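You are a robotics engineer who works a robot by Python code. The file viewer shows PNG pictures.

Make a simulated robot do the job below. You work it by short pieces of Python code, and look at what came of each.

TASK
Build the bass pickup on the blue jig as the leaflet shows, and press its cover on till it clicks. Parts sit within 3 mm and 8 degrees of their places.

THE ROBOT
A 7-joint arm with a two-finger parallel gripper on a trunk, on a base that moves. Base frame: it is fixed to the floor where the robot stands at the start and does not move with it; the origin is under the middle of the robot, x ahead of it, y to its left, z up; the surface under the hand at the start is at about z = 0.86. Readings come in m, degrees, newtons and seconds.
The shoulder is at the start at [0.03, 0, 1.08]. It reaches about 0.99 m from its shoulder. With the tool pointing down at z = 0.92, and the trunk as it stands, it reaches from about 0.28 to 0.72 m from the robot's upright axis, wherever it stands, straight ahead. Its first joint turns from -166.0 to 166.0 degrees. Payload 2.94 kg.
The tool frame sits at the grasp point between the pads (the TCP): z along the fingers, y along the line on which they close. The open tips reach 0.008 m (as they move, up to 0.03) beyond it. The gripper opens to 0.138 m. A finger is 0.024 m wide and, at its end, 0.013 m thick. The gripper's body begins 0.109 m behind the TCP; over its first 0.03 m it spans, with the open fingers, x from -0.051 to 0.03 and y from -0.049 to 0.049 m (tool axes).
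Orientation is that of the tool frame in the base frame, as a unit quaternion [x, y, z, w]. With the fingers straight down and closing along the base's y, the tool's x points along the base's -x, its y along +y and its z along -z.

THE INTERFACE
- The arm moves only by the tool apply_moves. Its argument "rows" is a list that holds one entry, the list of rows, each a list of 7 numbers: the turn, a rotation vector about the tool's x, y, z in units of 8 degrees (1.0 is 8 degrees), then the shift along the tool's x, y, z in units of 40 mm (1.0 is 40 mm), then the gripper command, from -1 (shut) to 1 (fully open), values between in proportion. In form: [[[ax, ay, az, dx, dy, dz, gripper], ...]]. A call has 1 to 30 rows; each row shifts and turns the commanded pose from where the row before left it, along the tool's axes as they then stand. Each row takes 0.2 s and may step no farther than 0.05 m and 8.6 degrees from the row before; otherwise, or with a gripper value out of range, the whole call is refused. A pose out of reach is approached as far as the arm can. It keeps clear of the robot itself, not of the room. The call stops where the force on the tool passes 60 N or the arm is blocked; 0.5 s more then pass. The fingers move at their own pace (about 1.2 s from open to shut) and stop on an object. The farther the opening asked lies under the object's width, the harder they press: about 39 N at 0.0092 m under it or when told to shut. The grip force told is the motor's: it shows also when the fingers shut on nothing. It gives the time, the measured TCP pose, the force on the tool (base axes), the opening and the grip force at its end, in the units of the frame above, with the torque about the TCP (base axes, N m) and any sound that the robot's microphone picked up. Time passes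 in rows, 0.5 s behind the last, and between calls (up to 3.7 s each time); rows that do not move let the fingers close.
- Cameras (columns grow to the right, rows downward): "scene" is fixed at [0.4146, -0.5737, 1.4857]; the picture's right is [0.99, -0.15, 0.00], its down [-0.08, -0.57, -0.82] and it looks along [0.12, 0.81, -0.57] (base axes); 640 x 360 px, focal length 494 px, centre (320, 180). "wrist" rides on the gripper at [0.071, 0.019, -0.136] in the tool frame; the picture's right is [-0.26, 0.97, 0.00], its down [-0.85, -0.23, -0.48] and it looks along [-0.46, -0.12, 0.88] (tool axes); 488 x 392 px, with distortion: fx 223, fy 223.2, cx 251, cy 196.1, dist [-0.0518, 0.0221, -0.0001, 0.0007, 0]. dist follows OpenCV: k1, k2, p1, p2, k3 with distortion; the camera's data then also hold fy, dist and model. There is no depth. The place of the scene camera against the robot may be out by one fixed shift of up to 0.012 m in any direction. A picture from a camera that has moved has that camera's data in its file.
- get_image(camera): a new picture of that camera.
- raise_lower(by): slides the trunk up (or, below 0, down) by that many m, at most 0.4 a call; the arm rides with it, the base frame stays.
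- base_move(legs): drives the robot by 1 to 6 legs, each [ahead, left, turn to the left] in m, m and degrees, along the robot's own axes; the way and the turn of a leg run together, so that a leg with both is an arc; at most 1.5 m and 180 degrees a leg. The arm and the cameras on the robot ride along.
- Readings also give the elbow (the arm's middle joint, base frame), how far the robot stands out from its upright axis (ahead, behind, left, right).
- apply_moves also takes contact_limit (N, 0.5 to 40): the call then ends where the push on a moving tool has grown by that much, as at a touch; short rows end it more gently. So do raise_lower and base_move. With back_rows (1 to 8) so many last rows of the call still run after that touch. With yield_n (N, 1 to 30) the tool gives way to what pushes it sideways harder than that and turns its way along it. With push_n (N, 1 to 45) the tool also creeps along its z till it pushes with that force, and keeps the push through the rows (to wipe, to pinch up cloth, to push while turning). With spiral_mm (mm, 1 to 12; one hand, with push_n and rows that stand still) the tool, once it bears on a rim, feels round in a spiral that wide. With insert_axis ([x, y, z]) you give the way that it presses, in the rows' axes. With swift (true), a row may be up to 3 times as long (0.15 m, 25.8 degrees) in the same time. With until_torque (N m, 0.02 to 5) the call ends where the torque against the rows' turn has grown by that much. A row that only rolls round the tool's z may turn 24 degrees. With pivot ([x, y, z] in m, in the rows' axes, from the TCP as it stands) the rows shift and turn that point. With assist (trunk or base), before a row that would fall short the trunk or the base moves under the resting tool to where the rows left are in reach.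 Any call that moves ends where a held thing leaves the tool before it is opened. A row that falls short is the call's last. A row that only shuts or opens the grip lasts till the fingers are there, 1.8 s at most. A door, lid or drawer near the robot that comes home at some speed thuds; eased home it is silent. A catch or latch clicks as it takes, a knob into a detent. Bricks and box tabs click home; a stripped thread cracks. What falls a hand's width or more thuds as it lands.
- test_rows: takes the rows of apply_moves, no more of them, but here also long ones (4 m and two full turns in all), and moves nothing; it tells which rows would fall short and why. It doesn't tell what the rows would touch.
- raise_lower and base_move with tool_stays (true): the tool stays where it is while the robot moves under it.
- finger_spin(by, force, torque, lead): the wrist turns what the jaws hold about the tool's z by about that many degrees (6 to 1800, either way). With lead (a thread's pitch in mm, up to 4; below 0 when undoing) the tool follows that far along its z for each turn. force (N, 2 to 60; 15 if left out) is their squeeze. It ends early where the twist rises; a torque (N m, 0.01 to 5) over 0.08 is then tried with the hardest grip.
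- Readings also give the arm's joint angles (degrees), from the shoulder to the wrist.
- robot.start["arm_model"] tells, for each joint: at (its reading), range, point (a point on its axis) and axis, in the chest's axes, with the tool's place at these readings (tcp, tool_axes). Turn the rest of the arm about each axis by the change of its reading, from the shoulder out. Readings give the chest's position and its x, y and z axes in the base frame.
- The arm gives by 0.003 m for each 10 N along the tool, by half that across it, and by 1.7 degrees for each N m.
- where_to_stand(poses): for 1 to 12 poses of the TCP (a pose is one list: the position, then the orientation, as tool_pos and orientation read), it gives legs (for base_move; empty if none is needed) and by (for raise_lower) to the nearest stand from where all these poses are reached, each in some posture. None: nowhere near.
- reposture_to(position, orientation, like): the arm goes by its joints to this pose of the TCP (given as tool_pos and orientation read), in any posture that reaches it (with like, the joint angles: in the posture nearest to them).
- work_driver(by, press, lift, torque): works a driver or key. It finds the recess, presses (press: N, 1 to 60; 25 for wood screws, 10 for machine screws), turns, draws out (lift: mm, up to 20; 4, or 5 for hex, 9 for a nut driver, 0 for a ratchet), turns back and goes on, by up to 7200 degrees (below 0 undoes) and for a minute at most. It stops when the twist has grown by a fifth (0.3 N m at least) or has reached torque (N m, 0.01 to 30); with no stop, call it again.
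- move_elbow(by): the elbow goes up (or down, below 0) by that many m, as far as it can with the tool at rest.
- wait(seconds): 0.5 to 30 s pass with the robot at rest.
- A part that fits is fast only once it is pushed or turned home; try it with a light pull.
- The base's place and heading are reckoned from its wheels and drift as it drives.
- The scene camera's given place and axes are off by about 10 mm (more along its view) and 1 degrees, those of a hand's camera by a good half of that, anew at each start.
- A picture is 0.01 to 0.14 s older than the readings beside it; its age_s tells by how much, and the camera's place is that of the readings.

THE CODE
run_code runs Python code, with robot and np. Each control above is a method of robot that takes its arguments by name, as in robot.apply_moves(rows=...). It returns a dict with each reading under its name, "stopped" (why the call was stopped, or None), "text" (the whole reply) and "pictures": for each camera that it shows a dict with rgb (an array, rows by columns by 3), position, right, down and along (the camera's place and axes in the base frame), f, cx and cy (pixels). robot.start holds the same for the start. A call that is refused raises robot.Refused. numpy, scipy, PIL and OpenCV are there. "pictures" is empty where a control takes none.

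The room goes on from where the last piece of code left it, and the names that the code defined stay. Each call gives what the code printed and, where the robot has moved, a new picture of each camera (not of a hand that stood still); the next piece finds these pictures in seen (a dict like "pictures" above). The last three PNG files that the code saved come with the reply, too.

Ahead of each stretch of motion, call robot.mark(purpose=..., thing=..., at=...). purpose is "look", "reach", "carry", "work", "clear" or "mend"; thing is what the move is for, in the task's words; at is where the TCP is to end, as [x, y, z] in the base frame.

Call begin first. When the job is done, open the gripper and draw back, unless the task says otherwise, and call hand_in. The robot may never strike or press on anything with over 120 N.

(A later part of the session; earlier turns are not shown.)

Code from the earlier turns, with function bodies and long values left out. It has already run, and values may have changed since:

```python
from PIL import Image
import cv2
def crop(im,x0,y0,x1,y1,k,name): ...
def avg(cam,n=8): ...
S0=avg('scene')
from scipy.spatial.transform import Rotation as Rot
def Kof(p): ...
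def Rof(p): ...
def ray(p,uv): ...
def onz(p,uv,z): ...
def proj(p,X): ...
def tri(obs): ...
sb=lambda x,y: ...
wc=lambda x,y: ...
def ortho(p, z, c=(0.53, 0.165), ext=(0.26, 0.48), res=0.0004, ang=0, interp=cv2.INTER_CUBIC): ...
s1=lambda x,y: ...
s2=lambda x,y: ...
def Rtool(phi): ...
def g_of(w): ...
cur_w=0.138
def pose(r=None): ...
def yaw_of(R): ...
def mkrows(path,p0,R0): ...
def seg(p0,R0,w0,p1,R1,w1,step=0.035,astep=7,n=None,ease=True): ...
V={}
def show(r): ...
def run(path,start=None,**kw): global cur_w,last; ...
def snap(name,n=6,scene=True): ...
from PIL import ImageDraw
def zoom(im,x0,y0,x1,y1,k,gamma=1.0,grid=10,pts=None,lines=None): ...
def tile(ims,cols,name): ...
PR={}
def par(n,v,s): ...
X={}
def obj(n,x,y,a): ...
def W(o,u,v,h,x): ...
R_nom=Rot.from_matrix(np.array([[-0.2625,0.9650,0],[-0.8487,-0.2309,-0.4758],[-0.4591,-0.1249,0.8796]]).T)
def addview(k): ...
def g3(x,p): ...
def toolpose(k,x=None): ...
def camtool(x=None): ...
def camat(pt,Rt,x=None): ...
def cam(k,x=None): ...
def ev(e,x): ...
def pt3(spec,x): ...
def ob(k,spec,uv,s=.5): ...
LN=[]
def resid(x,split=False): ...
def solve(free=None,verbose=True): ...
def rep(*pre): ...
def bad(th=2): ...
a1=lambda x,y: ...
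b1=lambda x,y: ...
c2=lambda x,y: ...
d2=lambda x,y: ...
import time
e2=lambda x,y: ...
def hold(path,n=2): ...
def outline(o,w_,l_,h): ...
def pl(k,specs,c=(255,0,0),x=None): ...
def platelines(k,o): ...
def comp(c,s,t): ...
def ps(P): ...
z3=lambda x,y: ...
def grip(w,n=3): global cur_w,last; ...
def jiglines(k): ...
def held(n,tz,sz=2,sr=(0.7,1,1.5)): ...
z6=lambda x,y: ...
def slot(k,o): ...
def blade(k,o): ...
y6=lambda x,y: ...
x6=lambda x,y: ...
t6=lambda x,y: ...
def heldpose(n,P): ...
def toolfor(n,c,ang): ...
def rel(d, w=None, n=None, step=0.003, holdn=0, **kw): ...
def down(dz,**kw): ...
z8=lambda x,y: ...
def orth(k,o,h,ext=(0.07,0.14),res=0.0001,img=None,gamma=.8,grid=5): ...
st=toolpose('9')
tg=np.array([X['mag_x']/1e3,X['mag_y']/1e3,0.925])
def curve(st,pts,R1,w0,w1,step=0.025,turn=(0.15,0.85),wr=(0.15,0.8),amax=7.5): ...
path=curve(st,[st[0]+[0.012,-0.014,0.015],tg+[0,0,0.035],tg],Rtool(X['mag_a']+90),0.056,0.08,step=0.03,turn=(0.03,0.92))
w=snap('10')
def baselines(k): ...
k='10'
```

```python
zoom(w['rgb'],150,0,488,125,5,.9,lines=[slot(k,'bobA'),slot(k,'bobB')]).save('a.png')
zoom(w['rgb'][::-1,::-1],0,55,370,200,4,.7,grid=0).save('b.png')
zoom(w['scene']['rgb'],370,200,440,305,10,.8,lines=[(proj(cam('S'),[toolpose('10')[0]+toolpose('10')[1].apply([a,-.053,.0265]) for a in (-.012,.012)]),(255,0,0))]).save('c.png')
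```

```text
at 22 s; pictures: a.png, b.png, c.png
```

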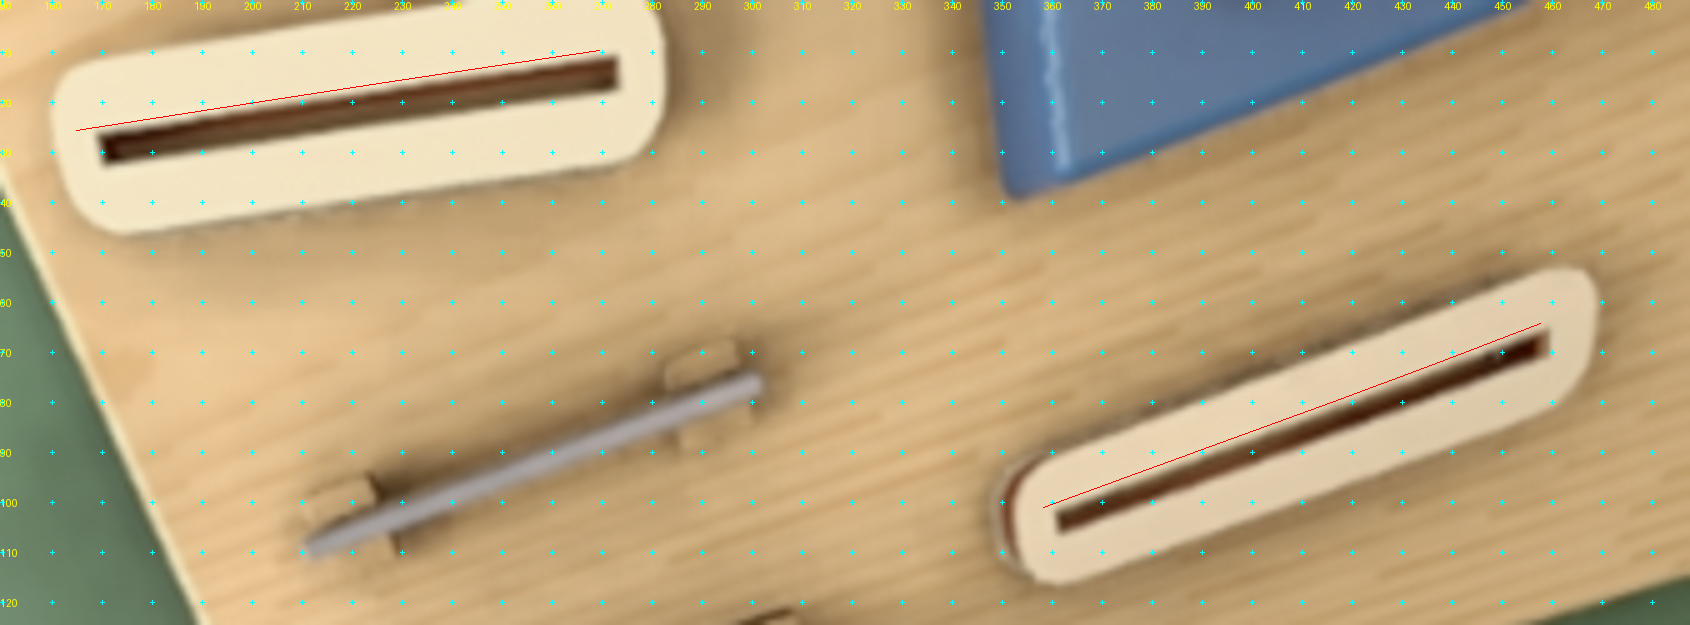

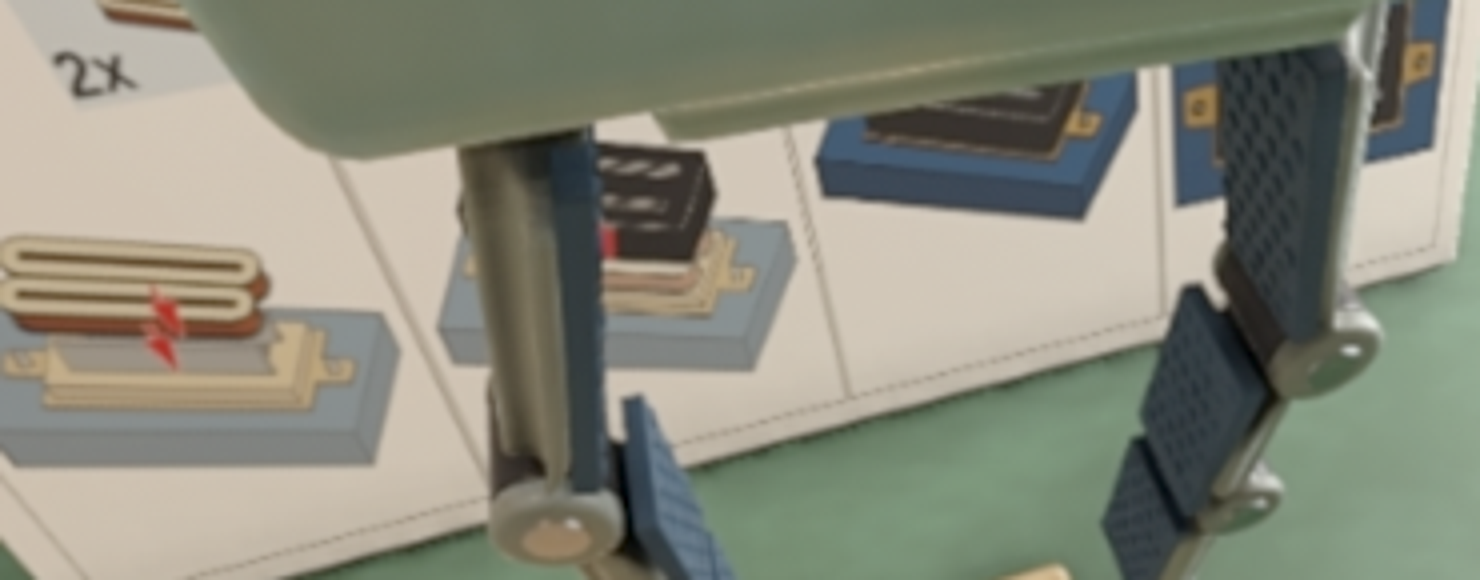

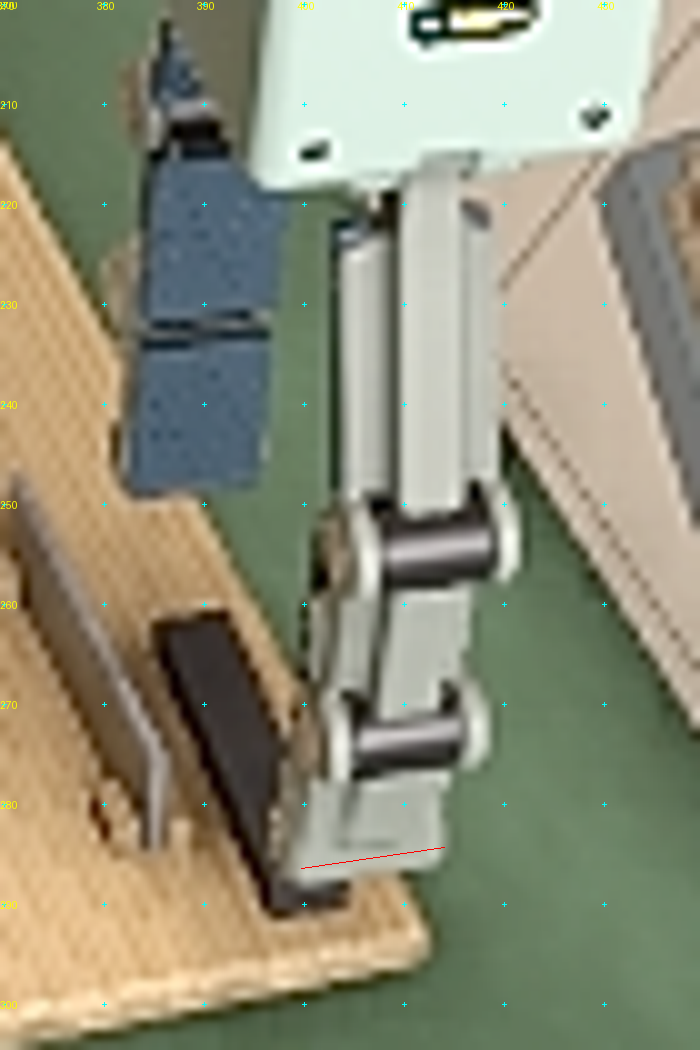

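```python
ks=['0','1','3','4','5','6','7','8','10']
D=np.array([V[k]['tR'].inv().apply(V[k]['position']-V[k]['tp']) for k in ks])*1000
print(D.round(1),D.mean(0),D.std(0))
E=np.array([np.degrees((R_nom.inv()*V[k]['tR'].inv()*Rot.from_matrix(Rof(V[k]))).as_rotvec()) for k in ks]); print(E.mean(0),E.std(0))
```

```text
[[  70.8   19.6 -137.2]
 [  71.2   19.2 -137.4]
 [  71.5   19.4 -137.5]
 [  72.3   19.9 -136.3]
 [  71.8   20.2 -136.1]
 [  73.    18.8 -135.1]
 [  71.5   20.4 -135.6]
 [  72.3   20.3 -136.9]
 [  69.6   20.  -137.1]] [  71.544    19.7675 -136.5815] [0.924  0.5108 0.8028]
[ 0.0037  0.0129 -0.0211] [0.0608 0.0704 0.0879]
at 22 s; pictures: none, as the robot has not moved
```

```python
t_nom=np.array([0.0713,0.0194,-0.1364])
def addview(k,both=True):
    w=V[k]; d=(w['tp']+w['tR'].apply(t_nom)-w['position'])*500 if both else np.zeros(3)
    e=np.degrees((w['tR']*R_nom*Rot.from_matrix(Rof(w)).inv()).as_rotvec())*0.4 if both else np.zeros(3)
    for i,a in enumerate('xyz'): par(f'v{k}_t{a}',d[i],.45 if both else .6); par(f'v{k}_r{a}',e[i],.06 if both else .08)
for k in V: addview(k,k not in ('2','9'))
def Z(x0,y0,k): return lambda x,y:(x0+(x+.5)/k-.5,y0+(y+.5)/k-.5)
q=Z(150,20,7); u=Z(150,0,5); n9=Z(180,75,8)
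for spec,uv,s in [(('bobB',0,'-bsl','bh'),u(100,151),.4),(('bobB',0,'bsl','bh'),u(618,72),.4),(('bobA',0,'-bsl','bh'),u(1057,524),.4),(('bobA',0,'bsl','bh'),u(1549,341),.4),
 (('bl1',0,'-bll','blh'),q(424,631),.5),(('bl1',0,'bll','blh'),q(1068,395),.5),(('bl2',0,'-bll','blh'),q(572,992),.5),(('bl2',0,'bll','blh'),q(1158,797),.6),
 (('mag','gw','-gl','gh'),q(521,1172),.5),(('mag','gw','gl','gh'),q(970,1056),.5),(('mag','-gw','-gl','gh'),q(493,1088),.7),(('mag','-gw','-gl',0),q(492,1072),.7),(('board','bw','-bl',0),q(507,1236),.8),(('jig','jw','-jl','jh'),u(1062,180),1)]: ob('10',spec,uv,s)
par('e10',26.5,10);par('hw10',40,.4)
for (sx,sy),uv in zip([('','-'),('-','-'),('',''),('-','')],[q(373,1145),q(442,1302),q(1018,982),q(1049,1160)]): ob('T',('tool',sx+'fx',sy+'hw10','e10'),uv,.6)
ob('S',('tool@10','fx','hw10','e10'),(382.3,249.2),.5); ob('S',('tool@10','-fx','hw10','e10'),(395.2,248.0),.5)
B='base'
for spec,uv,s in [((B,0,'pv','jh+pt'),n9(443,278),.4),((B,0,'-pv','jh+pt'),n9(680,1140),.4),((B,'-ew','el','jh+pt'),n9(361,227),.5),((B,'ew','el','jh+pt'),n9(493,188),.5),((B,'-fw','fl','jh+pt'),n9(238,404),.5),((B,'fw','fl','jh+pt'),n9(697,279),.5),
 ((B,'-ow','ol','jh+fh'),n9(274,449),.6),((B,'ow','ol','jh+fh'),n9(672,338),.6),((B,'-ow','-ol','jh+fh'),n9(504,1143),.6),((B,'-iw','il','jh+fh'),n9(382,505),.5),((B,'iw','il','jh+fh'),n9(606,442),.5),((B,'-iw','-il','jh+fh'),n9(556,1071),.5),((B,'iw','-il','jh+fh'),n9(747,1025),.5),
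 ((B,'-mw','ml','jh+fh'),n9(421,531),.5),((B,'mw','ml','jh+fh'),n9(580,487),.5),((B,'-mw','-ml','jh+fh'),n9(573,1038),.5),((B,'mw','-ml','jh+fh'),n9(718,1003),.5),
 (('jig',0,'pv','jh+ph'),n9(449,298),.5),(('jig','-jw','-jl','jh'),n9(438,1253),.6),(('jig','-jw','jl','jh'),n9(75,270),.8),(('jig','jw','jl','jh'),n9(780,62),.8)]: ob('9',spec,uv,s)
t=time.time();solve(); rep(); bad(); print(time.time()-t, ps(toolpose('10')))
```

```text
cost 135.53248764944493 n 478 it 3
he_tx=8.70±0.40; he_rx=-0.24±0.08; sc_tx=5.51±3.67; sc_rx=0.13±0.21; he_ty=2.82±0.34; he_ry=-0.25±0.09; sc_ty=-5.66±2.16; sc_ry=-0.76±0.20; he_tz=-10.13±0.84; he_rz=-0.19±0.09; sc_tz=4.56±4.15; sc_rz=-0.21±0.21; board_x=527.90±0.42; board_y=165.92±0.46; board_a=6.75±0.11; jig_x=488.38±0.31; jig_y=161.46±0.38; jig_a=6.80±0.16; plate_x=553.11±0.41; plate_y=258.36±0.40; plate_a=6.70±0.24; cover_x=466.02±0.36; cover_y=313.98±0.38; cover_a=-16.67±0.18; bobA_x=576.63±0.32; bobA_y=139.26±0.38; bobA_a=8.47±0.24; bobB_x=504.90±0.42; bobB_y=4.86±0.49; bobB_a=-5.76±0.24; bl1_x=555.40±0.43; bl1_y=19.07±0.49; bl1_a=6.44±0.37; bl2_x=599.89±0.48; bl2_y=24.34±0.49; bl2_a=6.80±0.41; mag_x=625.06±0.49; mag_y=3.19±0.50; mag_a=3.47±0.40; zb=866.29±0.92; bw=94.15±0.36; bl=214.06±0.47; jw=38.89±0.20; jl=68.44±0.23; jh=23.03±0.51; pv=56.72±0.18; ph=8.79±0.68; pt=2.54±0.63; fw=25.86±0.16; fl=49.65±0.19; ew=7.21±0.13; el=63.84±0.21; ow=21.68±0.16; ol=45.60±0.19; fh=11.09±0.61; iw=12.47±0.13; il=37.18±0.16; mw=9.05±0.12; ml=33.16±0.16; su=10.88±0.12; sl=37.80±0.14; cw=23.79±0.29; cl=47.69±0.30; ch=22.19±0.60; bsl=37.41±0.14; bh=11.58±0.48; bll=36.66±0.22; blh=22.00±0.62; gw=6.43±0.21; gl=32.29±0.25; gh=7.08±0.56; fx=11.77±0.12; v0_tx=0.03±0.41; v0_rx=-0.05±0.05; v0_ty=-0.35±0.41; v0_ry=-0.08±0.05; v0_tz=-0.13±0.43; v0_rz=0.05±0.06;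 v1_tx=0.41±0.33; v1_rx=-0.04±0.05; v1_ty=-0.08±0.33; v1_ry=-0.01±0.05; v1_tz=-0.65±0.37; v1_rz=0.04±0.05; v2_tx=-0.17±0.35; v2_rx=0.02±0.07; v2_ty=0.61±0.35; v2_ry=0.02±0.07; v2_tz=0.48±0.35; v2_rz=-0.01±0.06; e0=8.39±0.64; hw0=69.01±0.28; e1=20.07±0.93; hw1=55.23±0.26; e2=27.81±0.98; hw2=37.64±0.24; plate2_x=557.82±0.34; plate2_y=324.40±0.38; plate2_a=7.20±0.13; v3_tx=-0.35±0.33; v3_rx=-0.01±0.06; v3_ty=-0.12±0.34; v3_ry=0.04±0.06; v3_tz=-0.52±0.36; v3_rz=-0.09±0.06; e3=28.71±1.05; hw3=31.16±0.26; v4_tx=-0.20±0.45; v4_rx=-0.02±0.06; v4_ty=-0.53±0.45; v4_ry=-0.03±0.06; v4_tz=0.06±0.45; v4_rz=-0.02±0.06; v5_tx=-0.37±0.45; v5_rx=-0.01±0.06; v5_ty=-0.27±0.45; v5_ry=-0.04±0.06; v5_tz=0.12±0.45; v5_rz=0.00±0.06; v6_tx=0.62±0.30; v6_rx=0.04±0.05; v6_ty=-0.55±0.31; v6_ry=0.00±0.06; v6_tz=0.33±0.33; v6_rz=-0.02±0.05; hp_tx=2.37±0.35; hp_ty=0.19±0.19; hp_tz=34.36±0.94; hp_rx=0.35±0.55; hp_ry=-0.27±0.43; hp_rz=0.13±0.15; v7_tx=-0.50±0.45; v7_rx=0.03±0.06; v7_ty=-0.18±0.45; v7_ry=0.01±0.06; v7_tz=0.41±0.45; v7_rz=-0.02±0.06; v8_tx=-0.40±0.45; v8_rx=0.05±0.06; v8_ty=-0.53±0.45; v8_ry=0.01±0.06; v8_tz=-0.24±0.45; v8_rz=-0.02±0.06; v9_tx=0.03±0.40; v9_rx=0.03±0.07; v9_ty=0.47±0.40; v9_ry=-0.01±0.07; v9_tz=-0.42±0.49; v9_rz=-0.00±0.08; v10_tx=-1.27±0.38; v10_rx=-0.00±0.06; v10_ty=-0.74±0.40; v10_ry=0.04±0.06; v10_tz=-0.26±0.38; v10_rz=-0.01±0.05; base_x=487.84±0.40; base_y=162.26±0.49; base_a=6.70±0.19; e10=27.24±0.91; hw10=39.96±0.25
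2 ('plate2', '-ow', '-ol', 'fh')  [-1.5 -0.2]
33.10537648200989 [624.4   1.5 925.7] yaw 92.76 tilt [-0.02 -0.16]
at 22 s; pictures: none, as the robot has not moved
```

```python
st=toolpose('10')
tg=np.array([X['mag_x']/1e3,X['mag_y']/1e3,0.898]); Rg=Rtool(X['mag_a']+90)
r=run(hold(seg(*st,0.08,tg,Rg,0.074,step=0.009)),start=st)
k='11'; w=snap(k); addview(k); print(tg,ps(toolpose(k)))
def tips(k,hw,e):
    return [pl('T',[('tool',12,s*hw,e-12),('tool',12,s*hw,e),('tool',-12,s*hw,e),('tool',-12,s*hw,e-12)],(0,255,0)) for s in (-1,1)]
zoom(w['rgb'],180,50,340,230,8,.8,lines=[blade(k,'bl1'),blade(k,'bl2'),pl(k,outline('mag','gw','gl','gh')),pl(k,outline('board','bw','bl',0))]+tips(k,37,27.9)).save('a.png')
zoom(w['scene']['rgb'],365,230,425,310,12,.8).save('b.png')
```

```text
pos [0.6245 0.0042 0.8968] yaw 93.78 tilt [-0.11 -0.12] F [0.6, 0.5, -0.1] M [-0.03, 0.01, 0.02] w 0.0749 gf 0.0 stop None []
[0.6251 0.0032 0.898 ] [624.5   4.1 896.8] yaw 93.73 tilt [-0.1  -0.12]
at 23 s; pictures: scene, wrist, a.png, b.png
```

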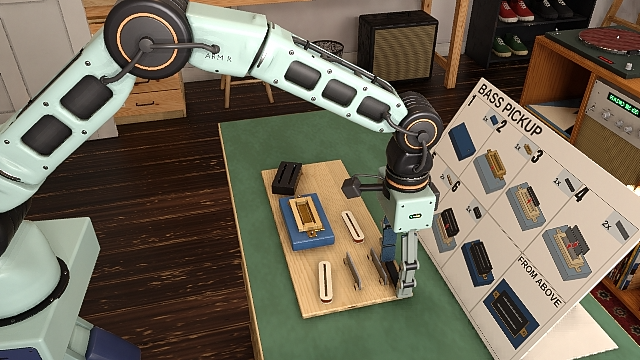

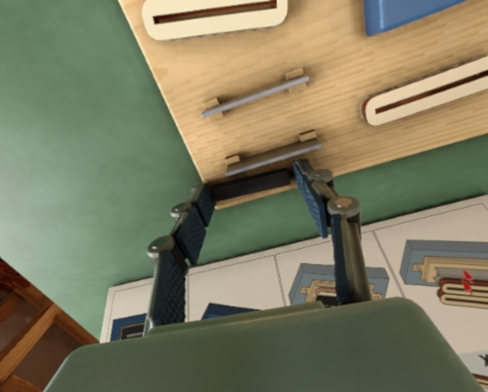

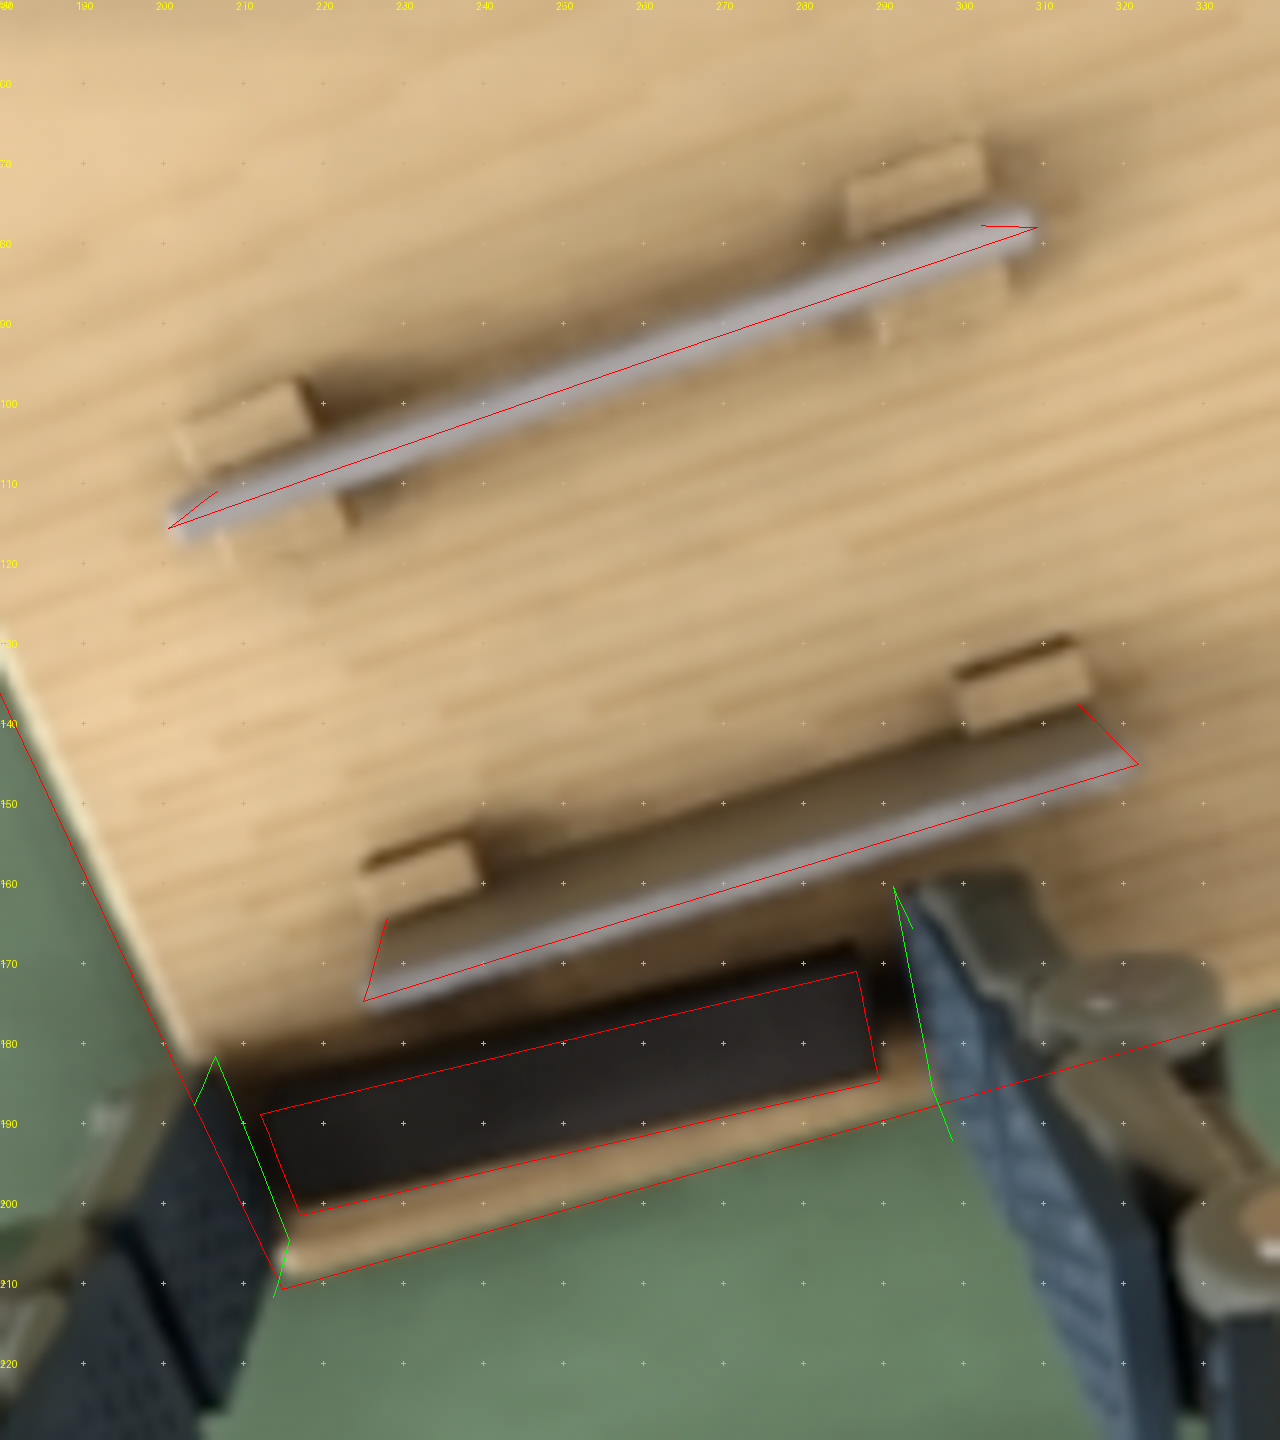

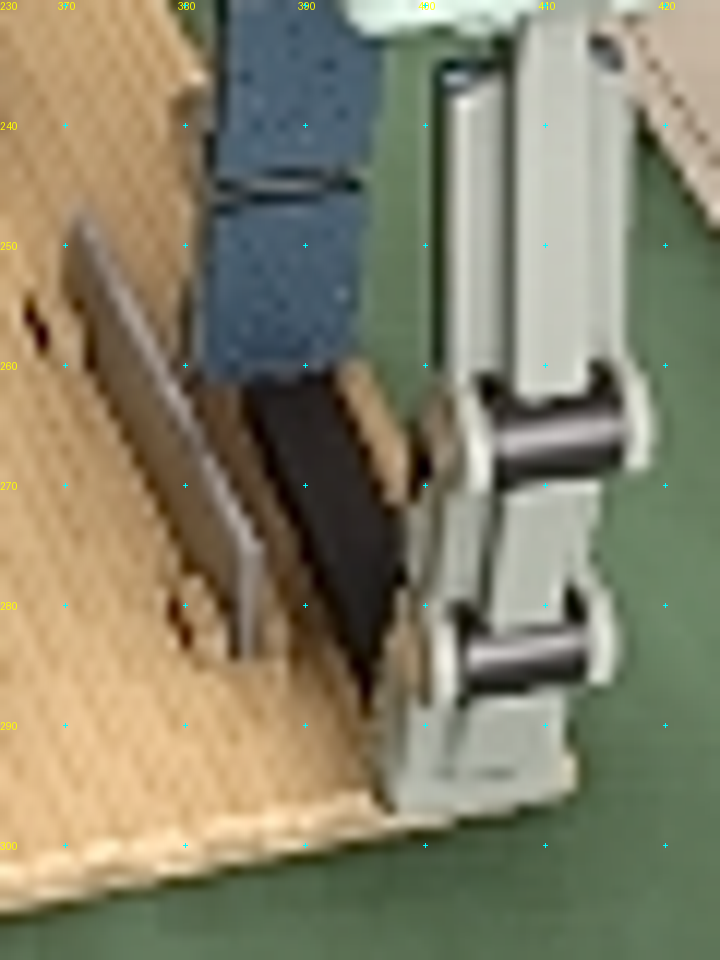

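```python
P=pose()
r=run([(P[0]+[0,0,0.0012],P[1],0.069)]+[(P[0]+[0,0,0.0012],P[1],0.058)]*3,start=P)
k='12'; w=snap(k); addview(k); print(ps(toolpose(k)))
zoom(w['rgb'],180,120,340,230,8,.5,lines=[blade(k,'bl2'),pl(k,outline('mag','gw','gl','gh'))]).save('a.png')
```

```text
pos [0.6244 0.0023 0.8991] yaw 93.78 tilt [ 0.   -0.11] F [0.2, 0.4, -0.4] M [0.03, -0.02, -0.02] w 0.0657 gf 28.2 stop None []
[624.8   2.9 899.2] yaw 93.76 tilt [-0.01 -0.14]
at 24 s; pictures: scene, wrist, a.png
```

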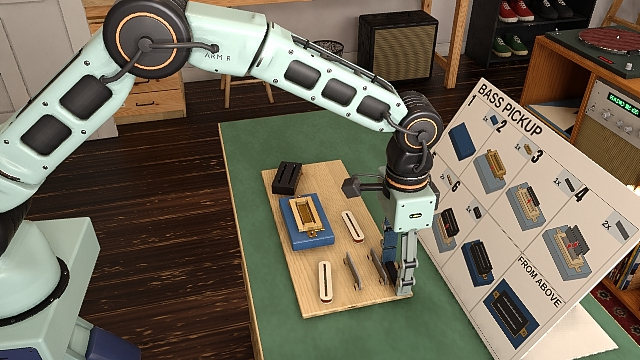

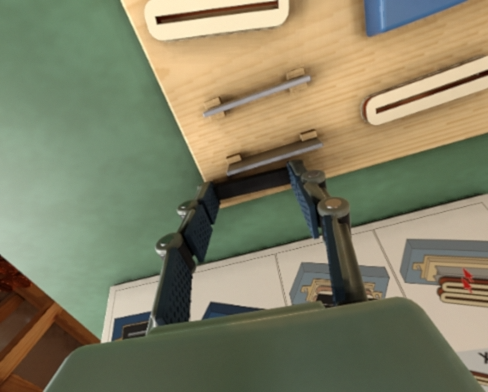

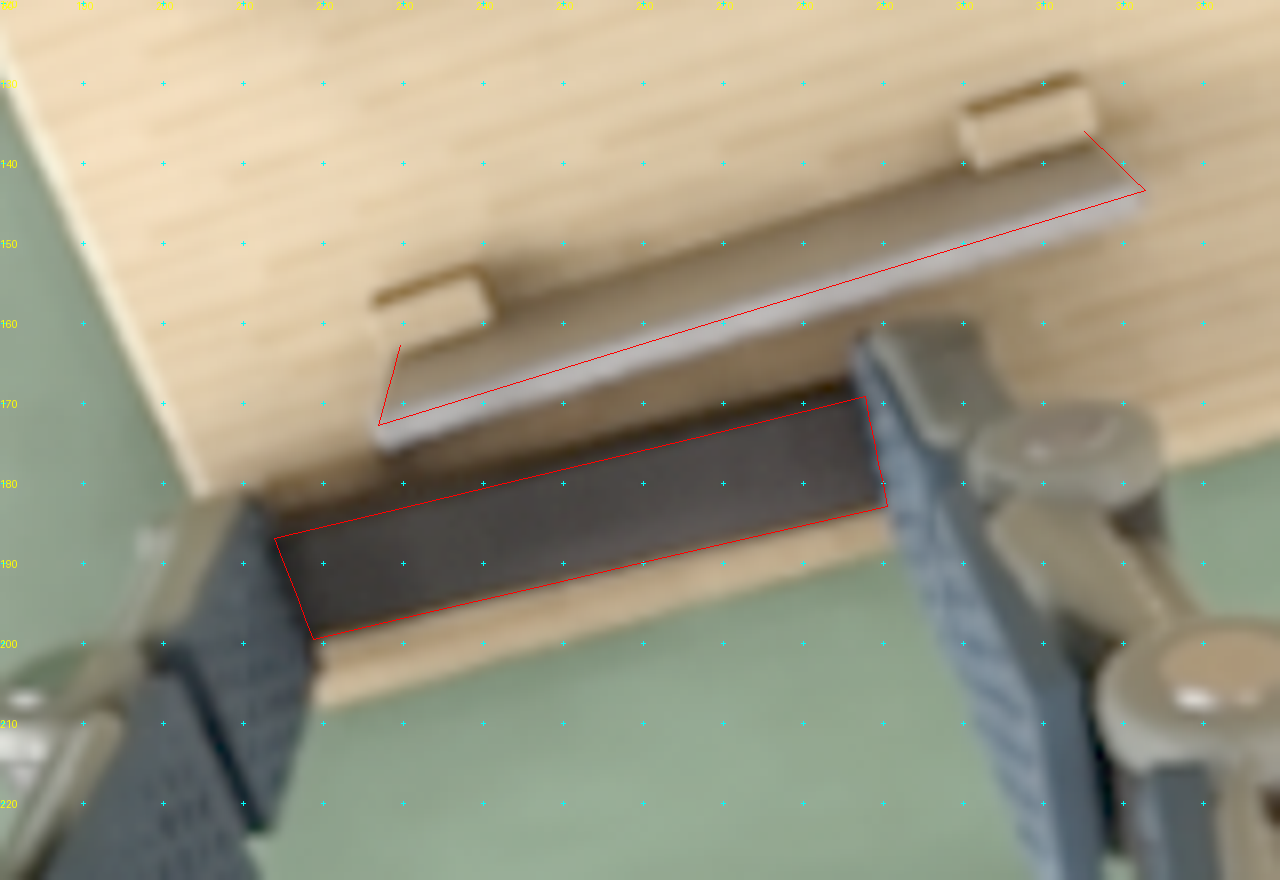

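```python
st=toolpose('12')
robot.mark(purpose='carry',thing='magnet',at=[0.488,0.162,0.929])
tg=np.array([X['base_x']/1e3,X['base_y']/1e3,0.939])
r=run(hold(curve(st,[st[0]+[0,0,0.06],tg+[0,0,0.018],tg],Rtool(X['base_a']+90),0.058,0.058)),start=st)
k='13'; w=snap(k); addview(k); print(tg,ps(toolpose(k)))
zoom(w['rgb'],160,110,350,240,8,.7,lines=baselines(k)).save('a.png')
zoom(w['scene']['rgb'],275,175,340,255,12,.8).save('b.png')
```

```text
pos [0.4867 0.1635 0.9404] yaw 96.65 tilt [-0.13  0.22] F [0.4, 0.6, -1.2] M [0.0, 0.01, 0.0] w 0.0657 gf 27.6 stop None []
[0.4878 0.1623 0.939 ] [487.6 163.8 940.6] yaw 96.61 tilt [-0.1   0.25]
at 28 s; pictures: scene, wrist, a.png, b.png
```

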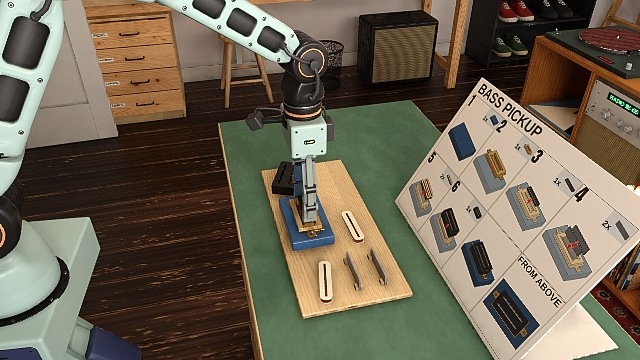

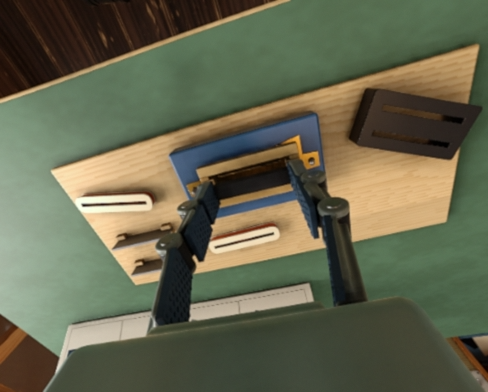

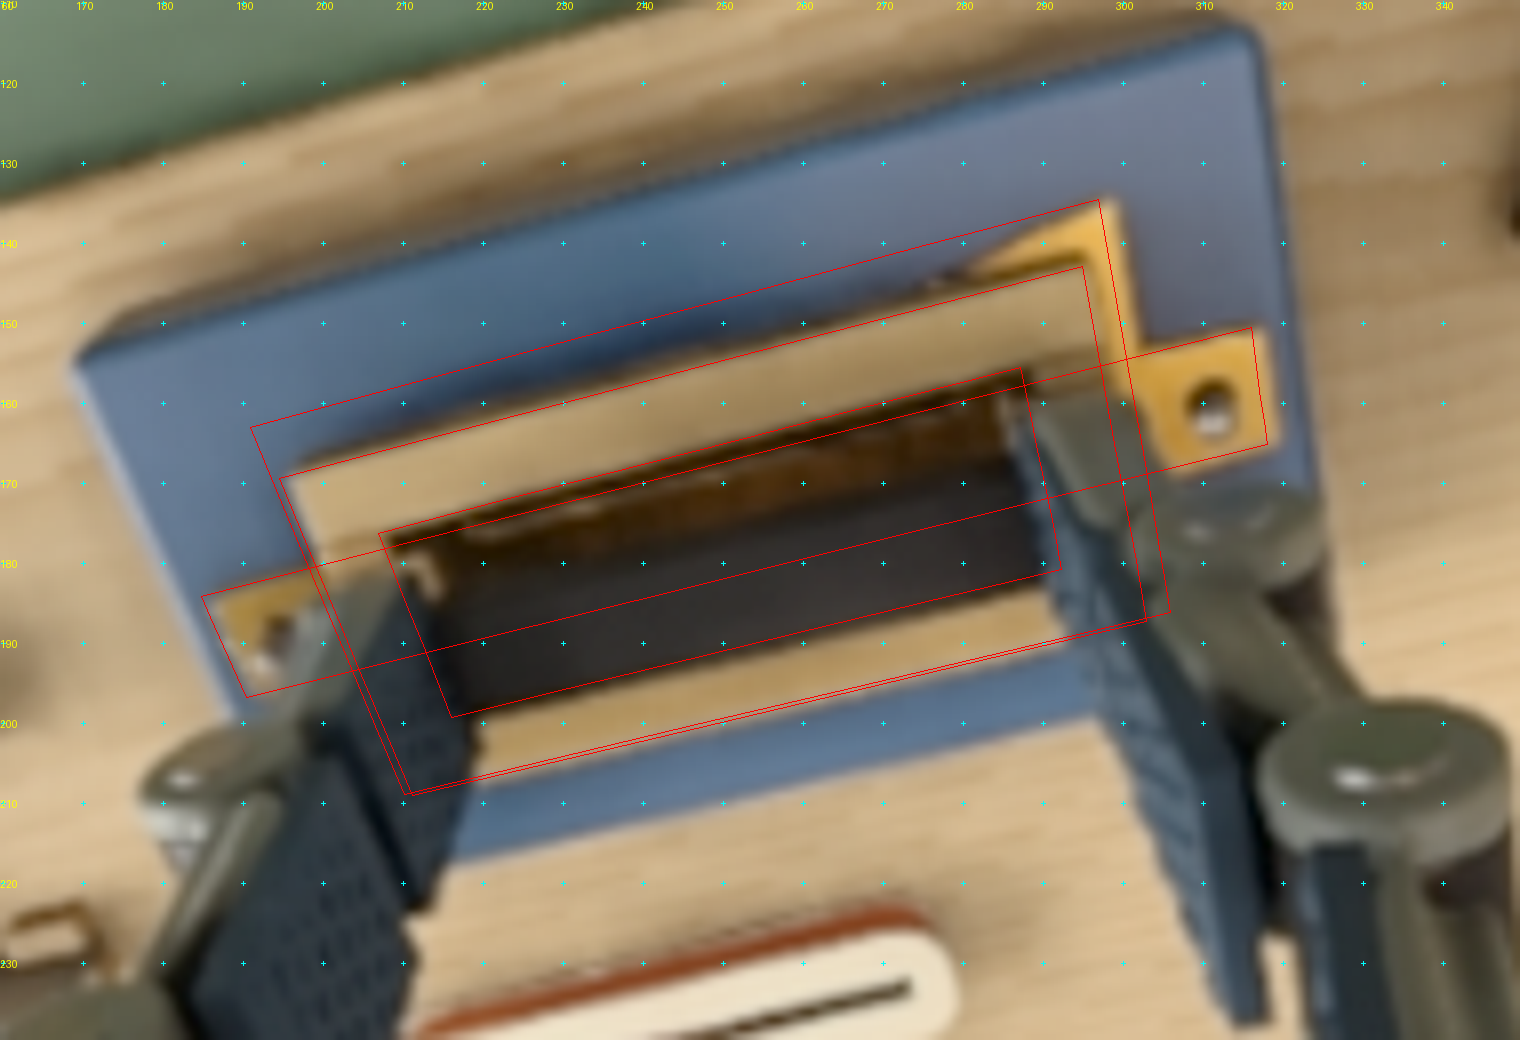

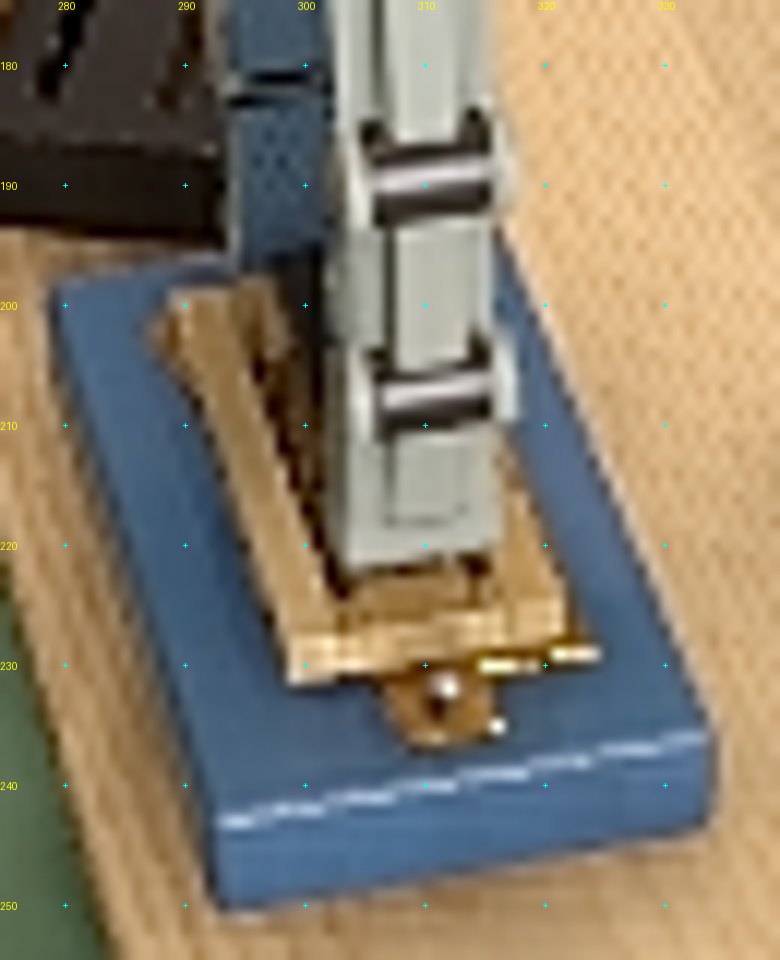

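```python
from scipy.ndimage import map_coordinates, gaussian_filter1d
def nrm(c,uv):
    n=cv2.undistortPointsIter(np.array(uv,float).reshape(-1,1,2),Kof(c),np.array(c.get('dist',np.zeros(5)),float),None,None,(3,50,1e-9))[:,0]
    return np.c_[n,np.ones(len(n))]
def edge(k,A,B,t0,t1,kind,img=None,rng=2.5,nch=3,ch=(.33,.34,.33),s=.35,add=True,sm=.5,tell=True):
    # kind: '+' brighter to the right of A->B in the picture (normal = (-dy,dx)), '-' darker, 'max'/'min' ridge
    c=cam(k); im=(c['rgb'] if img is None else img).astype(float)@np.array(ch)
    a,b=pt3(A,X),pt3(B,X); out=[];offs=[]
    for j in range(nch):
        ts=t0+(t1-t0)*(j+np.linspace(0,1,25))/nch
        P=proj(c,a+np.outer(ts,b-a)); d=P[-1]-P[0]; d/=np.linalg.norm(d); n=np.array([-d[1],d[0]])
        o=np.arange(-rng-3,rng+3.01,.05); Q=P[:,None]+o[None,:,None]*n
        pr=map_coordinates(im,[Q[...,1],Q[...,0]],order=3,mode='nearest').mean(0)
        if kind in '+-': g=gaussian_filter1d(pr,sm/.05,order=1)*(1 if kind=='+' else -1)
        else: g=gaussian_filter1d(pr,sm/.05,order=2)*(-1 if kind=='max' else 1)
        m=np.abs(o)<=rng; i=np.argmax(np.where(m,g,-1e9)); offs.append(round(o[i],2))
        if abs(o[i])<rng-.1: out.append(P[12]+o[i]*n)
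    if tell: print(k,A,B,offs)
    if add and out: LN.append((k,A,B,nrm(c,out),s))
    return out
q=Z(160,110,8); k='13'
for spec,uv,s in [((B,0,'pv','jh+pt'),q(1213,405),.4),((B,'-ew','el','jh+pt'),q(1265,326),.5),((B,'ew','el','jh+pt'),q(1281,441),.5),((B,'-fw','fl','jh+pt'),q(1116,196),.5),((B,'-ew','-el','jh+pt'),q(208,600),.7),
 ((B,'-ow','ol','jh+fh'),q(1091,265),.5),((B,'-ow','-ol','jh+fh'),q(288,478),.5),((B,'-iw','il','jh+fh'),q(1029,367),.5),((B,'-iw','-il','jh+fh'),q(386,537),.5),((B,'-mw','-ml','jh+fh'),q(428,553),.6),
 (('jig',0,'pv','jh+ph'),q(1214,424),.6),(('jig','-jw','-jl','jh'),q(70,366),.7),(('jig','-jw','jl','jh'),q(1258,26),.8),(('bobA',0,'bsl','bh'),q(911,987),.4)]: ob(k,spec,uv,s)
solve(['v13','base'],False)
held('hm',32.8,.8,(1.5,.3,1))
# for an end grip the part's long axis lies along tool y: describe it directly in the tool frame
PR['hm_rz']=(90,1);X['hm_rz']=90; PR['hm_rx']=(0,.3);PR['hm_ry']=(0,.3); PR['hm_tx']=(0,3); PR['hm_ty']=(0,.3)
M='held:hm'
print(pt3((M,'gw','gl',0),X))
I=V['13']['rgb']
zoom(I,200,145,310,215,12,.4,lines=[pl('T',outline(M,'gw','gl','gh')),pl('T',outline(M,'gw','gl',0),(0,255,0))]).save('a.png')
edge('T',(M,'gw','-gl','gh'),(M,'gw','gl','gh'),.1,.9,'+',img=I,add=False)
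edge('T',(M,'-gw','-gl','gh'),(M,'-gw','gl','gh'),.1,.9,'+',img=I,add=False)
edge('T',(M,'-gw','-gl',0),(M,'-gw','gl',0),.1,.9,'-',img=I,add=False,ch=(1,0,-.6))
```

```text
[-0.0064  0.0323  0.0328]
T ('held:hm', 'gw', '-gl', 'gh') ('held:hm', 'gw', 'gl', 'gh') [np.float64(0.45), np.float64(0.65), np.float64(0.7)]
T ('held:hm', '-gw', '-gl', 'gh') ('held:hm', '-gw', 'gl', 'gh') [np.float64(0.45), np.float64(0.1), np.float64(0.2)]
T ('held:hm', '-gw', '-gl', 0) ('held:hm', '-gw', 'gl', 0) [np.float64(-0.05), np.float64(0.05), np.float64(-0.1)]
at 28 s; pictures: a.png
```

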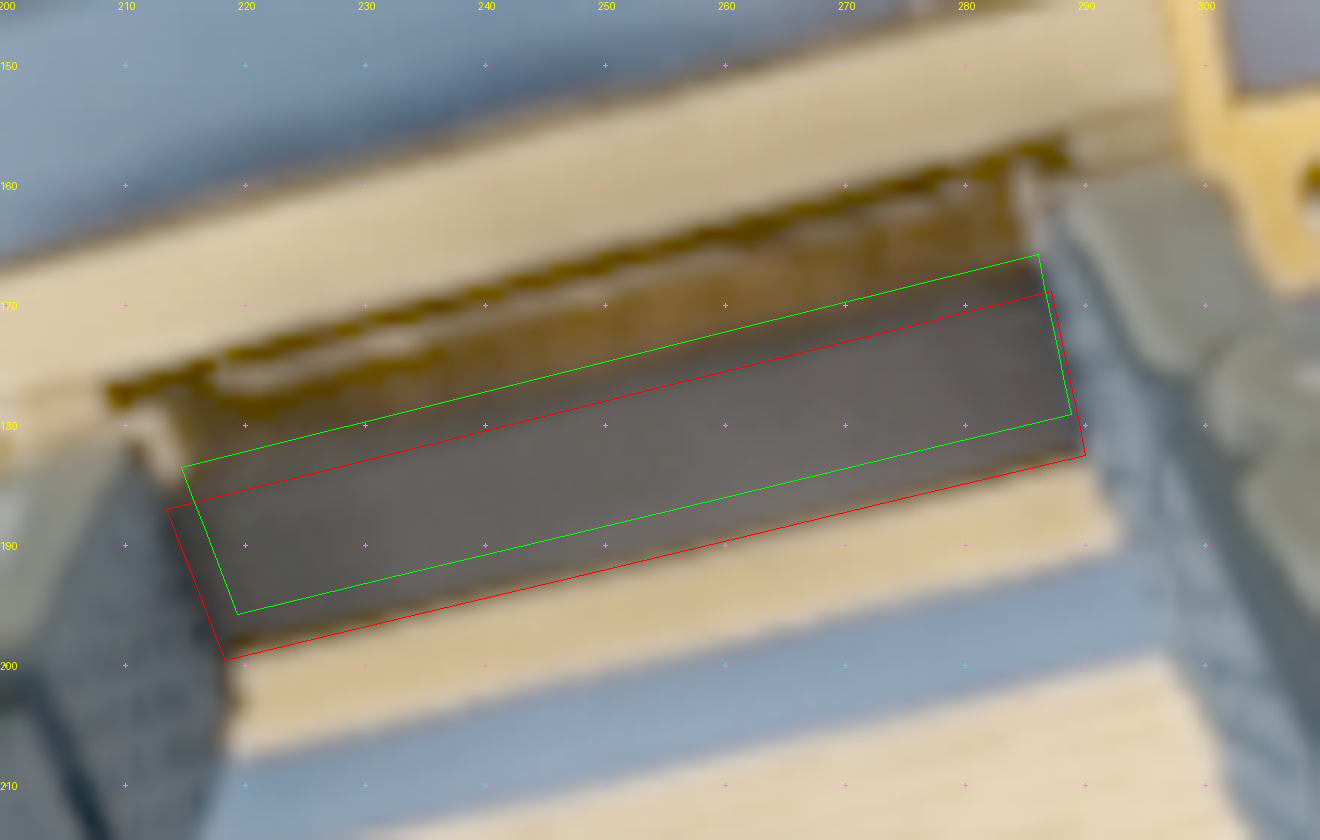

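```python
edge('T',(M,'gw','-gl','gh'),(M,'gw','gl','gh'),.1,.9,'+',img=I,tell=False)
edge('T',(M,'-gw','-gl',0),(M,'-gw','gl',0),.1,.9,'-',img=I,ch=(1,0,-.6),tell=False)
def baseedges(k,items,**kw):
    for nm,t0,t1,kind in items:
        A,Bq={'o-':((B,'-ow','-ol','jh+fh'),(B,'-ow','ol','jh+fh')),'o+':((B,'ow','-ol','jh+fh'),(B,'ow','ol','jh+fh')),'i-':((B,'-iw','-il','jh+fh'),(B,'-iw','il','jh+fh')),'i+':((B,'iw','-il','jh+fh'),(B,'iw','il','jh+fh'))}[nm]
        edge(k,A,Bq,t0,t1,kind,**kw)
baseedges('13',[('o-',.05,.75,'+'),('o+',.15,.85,'-'),('i-',.05,.95,'-')])
solve(['v13','v9','base','hm','he','ow','iw','fh','jh'])
def inbase(P):
    a=X['base_a']; d=Rot.from_euler('z',-a,degrees=True).apply(P[0]-pt3((B,0,0,'jh'),X))*1000
    return f"u {d[0]:.2f} v {d[1]:.2f} h {d[2]:.2f} yaw {yaw_of(P[1])-a:.2f} tilt {np.degrees(Rot.from_euler('z',-a,degrees=True).apply(P[1].as_matrix()[:,2])[:2]).round(2)}"
rep('base','hm','v13'); print(inbase(heldpose('hm',toolpose('13'))))
```

```text
13 ('base', '-ow', '-ol', 'jh+fh') ('base', '-ow', 'ol', 'jh+fh') [np.float64(-0.4), np.float64(-0.45), np.float64(-0.5)]
13 ('base', 'ow', '-ol', 'jh+fh') ('base', 'ow', 'ol', 'jh+fh') [np.float64(0.15), np.float64(0.2), np.float64(0.2)]
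13 ('base', '-iw', '-il', 'jh+fh') ('base', '-iw', 'il', 'jh+fh') [np.float64(-0.3), np.float64(-0.35), np.float64(-0.35)]
cost 145.264163677299 n 521 it 2
base_x=487.86±0.21; base_y=162.36±0.21; base_a=6.72±0.12; v13_tx=-0.64±0.27; v13_rx=-0.07±0.06; v13_ty=-1.12±0.26; v13_ry=0.02±0.05; v13_tz=-0.53±0.34; v13_rz=-0.00±0.06; hm_tx=-0.07±0.38; hm_ty=-0.00±0.30; hm_tz=32.39±0.77; hm_rx=0.00±0.30; hm_ry=0.01±0.30; hm_rz=90.11±0.52
u 0.00 v 0.50 h 18.29 yaw -0.24 tilt [-0.08  0.21]
at 28 s; pictures: none, as the robot has not moved
```

```python
def uvw(du,dv,dh): return Rot.from_euler('z',X['base_a'],degrees=True).apply([du,dv,dh])/1000
def steps(L,w=None,dyaw=0,holdn=0,**kw):
    # L: list of cumulative (du,dv,dh) in mm, in the jig's axes; yaw change spread over the first two
    P=pose(); w=cur_w if w is None else w; path=[]
    for i,d in enumerate(L):
        path.append((P[0]+uvw(*d),Rot.from_euler('z',dyaw*min(1,(i+1)/2) if len(L)>1 else dyaw,degrees=True)*P[1],w))
    return run(hold(path,holdn),start=P,**kw)
r=steps([(0,-.3,-2),(0,-.5,-4)]+[(0,-.5,-4-1.5*i) for i in range(1,8)],dyaw=0.2,contact_limit=3)
k='14'; w=snap(k); addview(k); print(ps(toolpose(k)),inbase(heldpose('hm',toolpose(k))))
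zoom(w['rgb'],170,125,340,230,9,.6,lines=baselines(k)[1::2]).save('a.png')
zoom(w['scene']['rgb'],275,175,340,255,12,.8).save('b.png')
```

```text
pos [0.4883 0.1619 0.9326] yaw 97.00 tilt [-0.01  0.11] F [-0.1, -0.5, -0.5] M [-0.03, -0.04, 0.02] w 0.0657 gf 27.8 stop stopped in row 7: the force on the tool changed by as much as was asked; the commanded pose now lies on the row's line, as far along as the tool got []
[487.8 162.1 931.6] yaw 97.03 tilt [-0.11  0.15] u -0.08 v -0.13 h 9.62 yaw 0.20 tilt [-0.1   0.17]
at 30 s; pictures: scene, wrist, a.png, b.png
```

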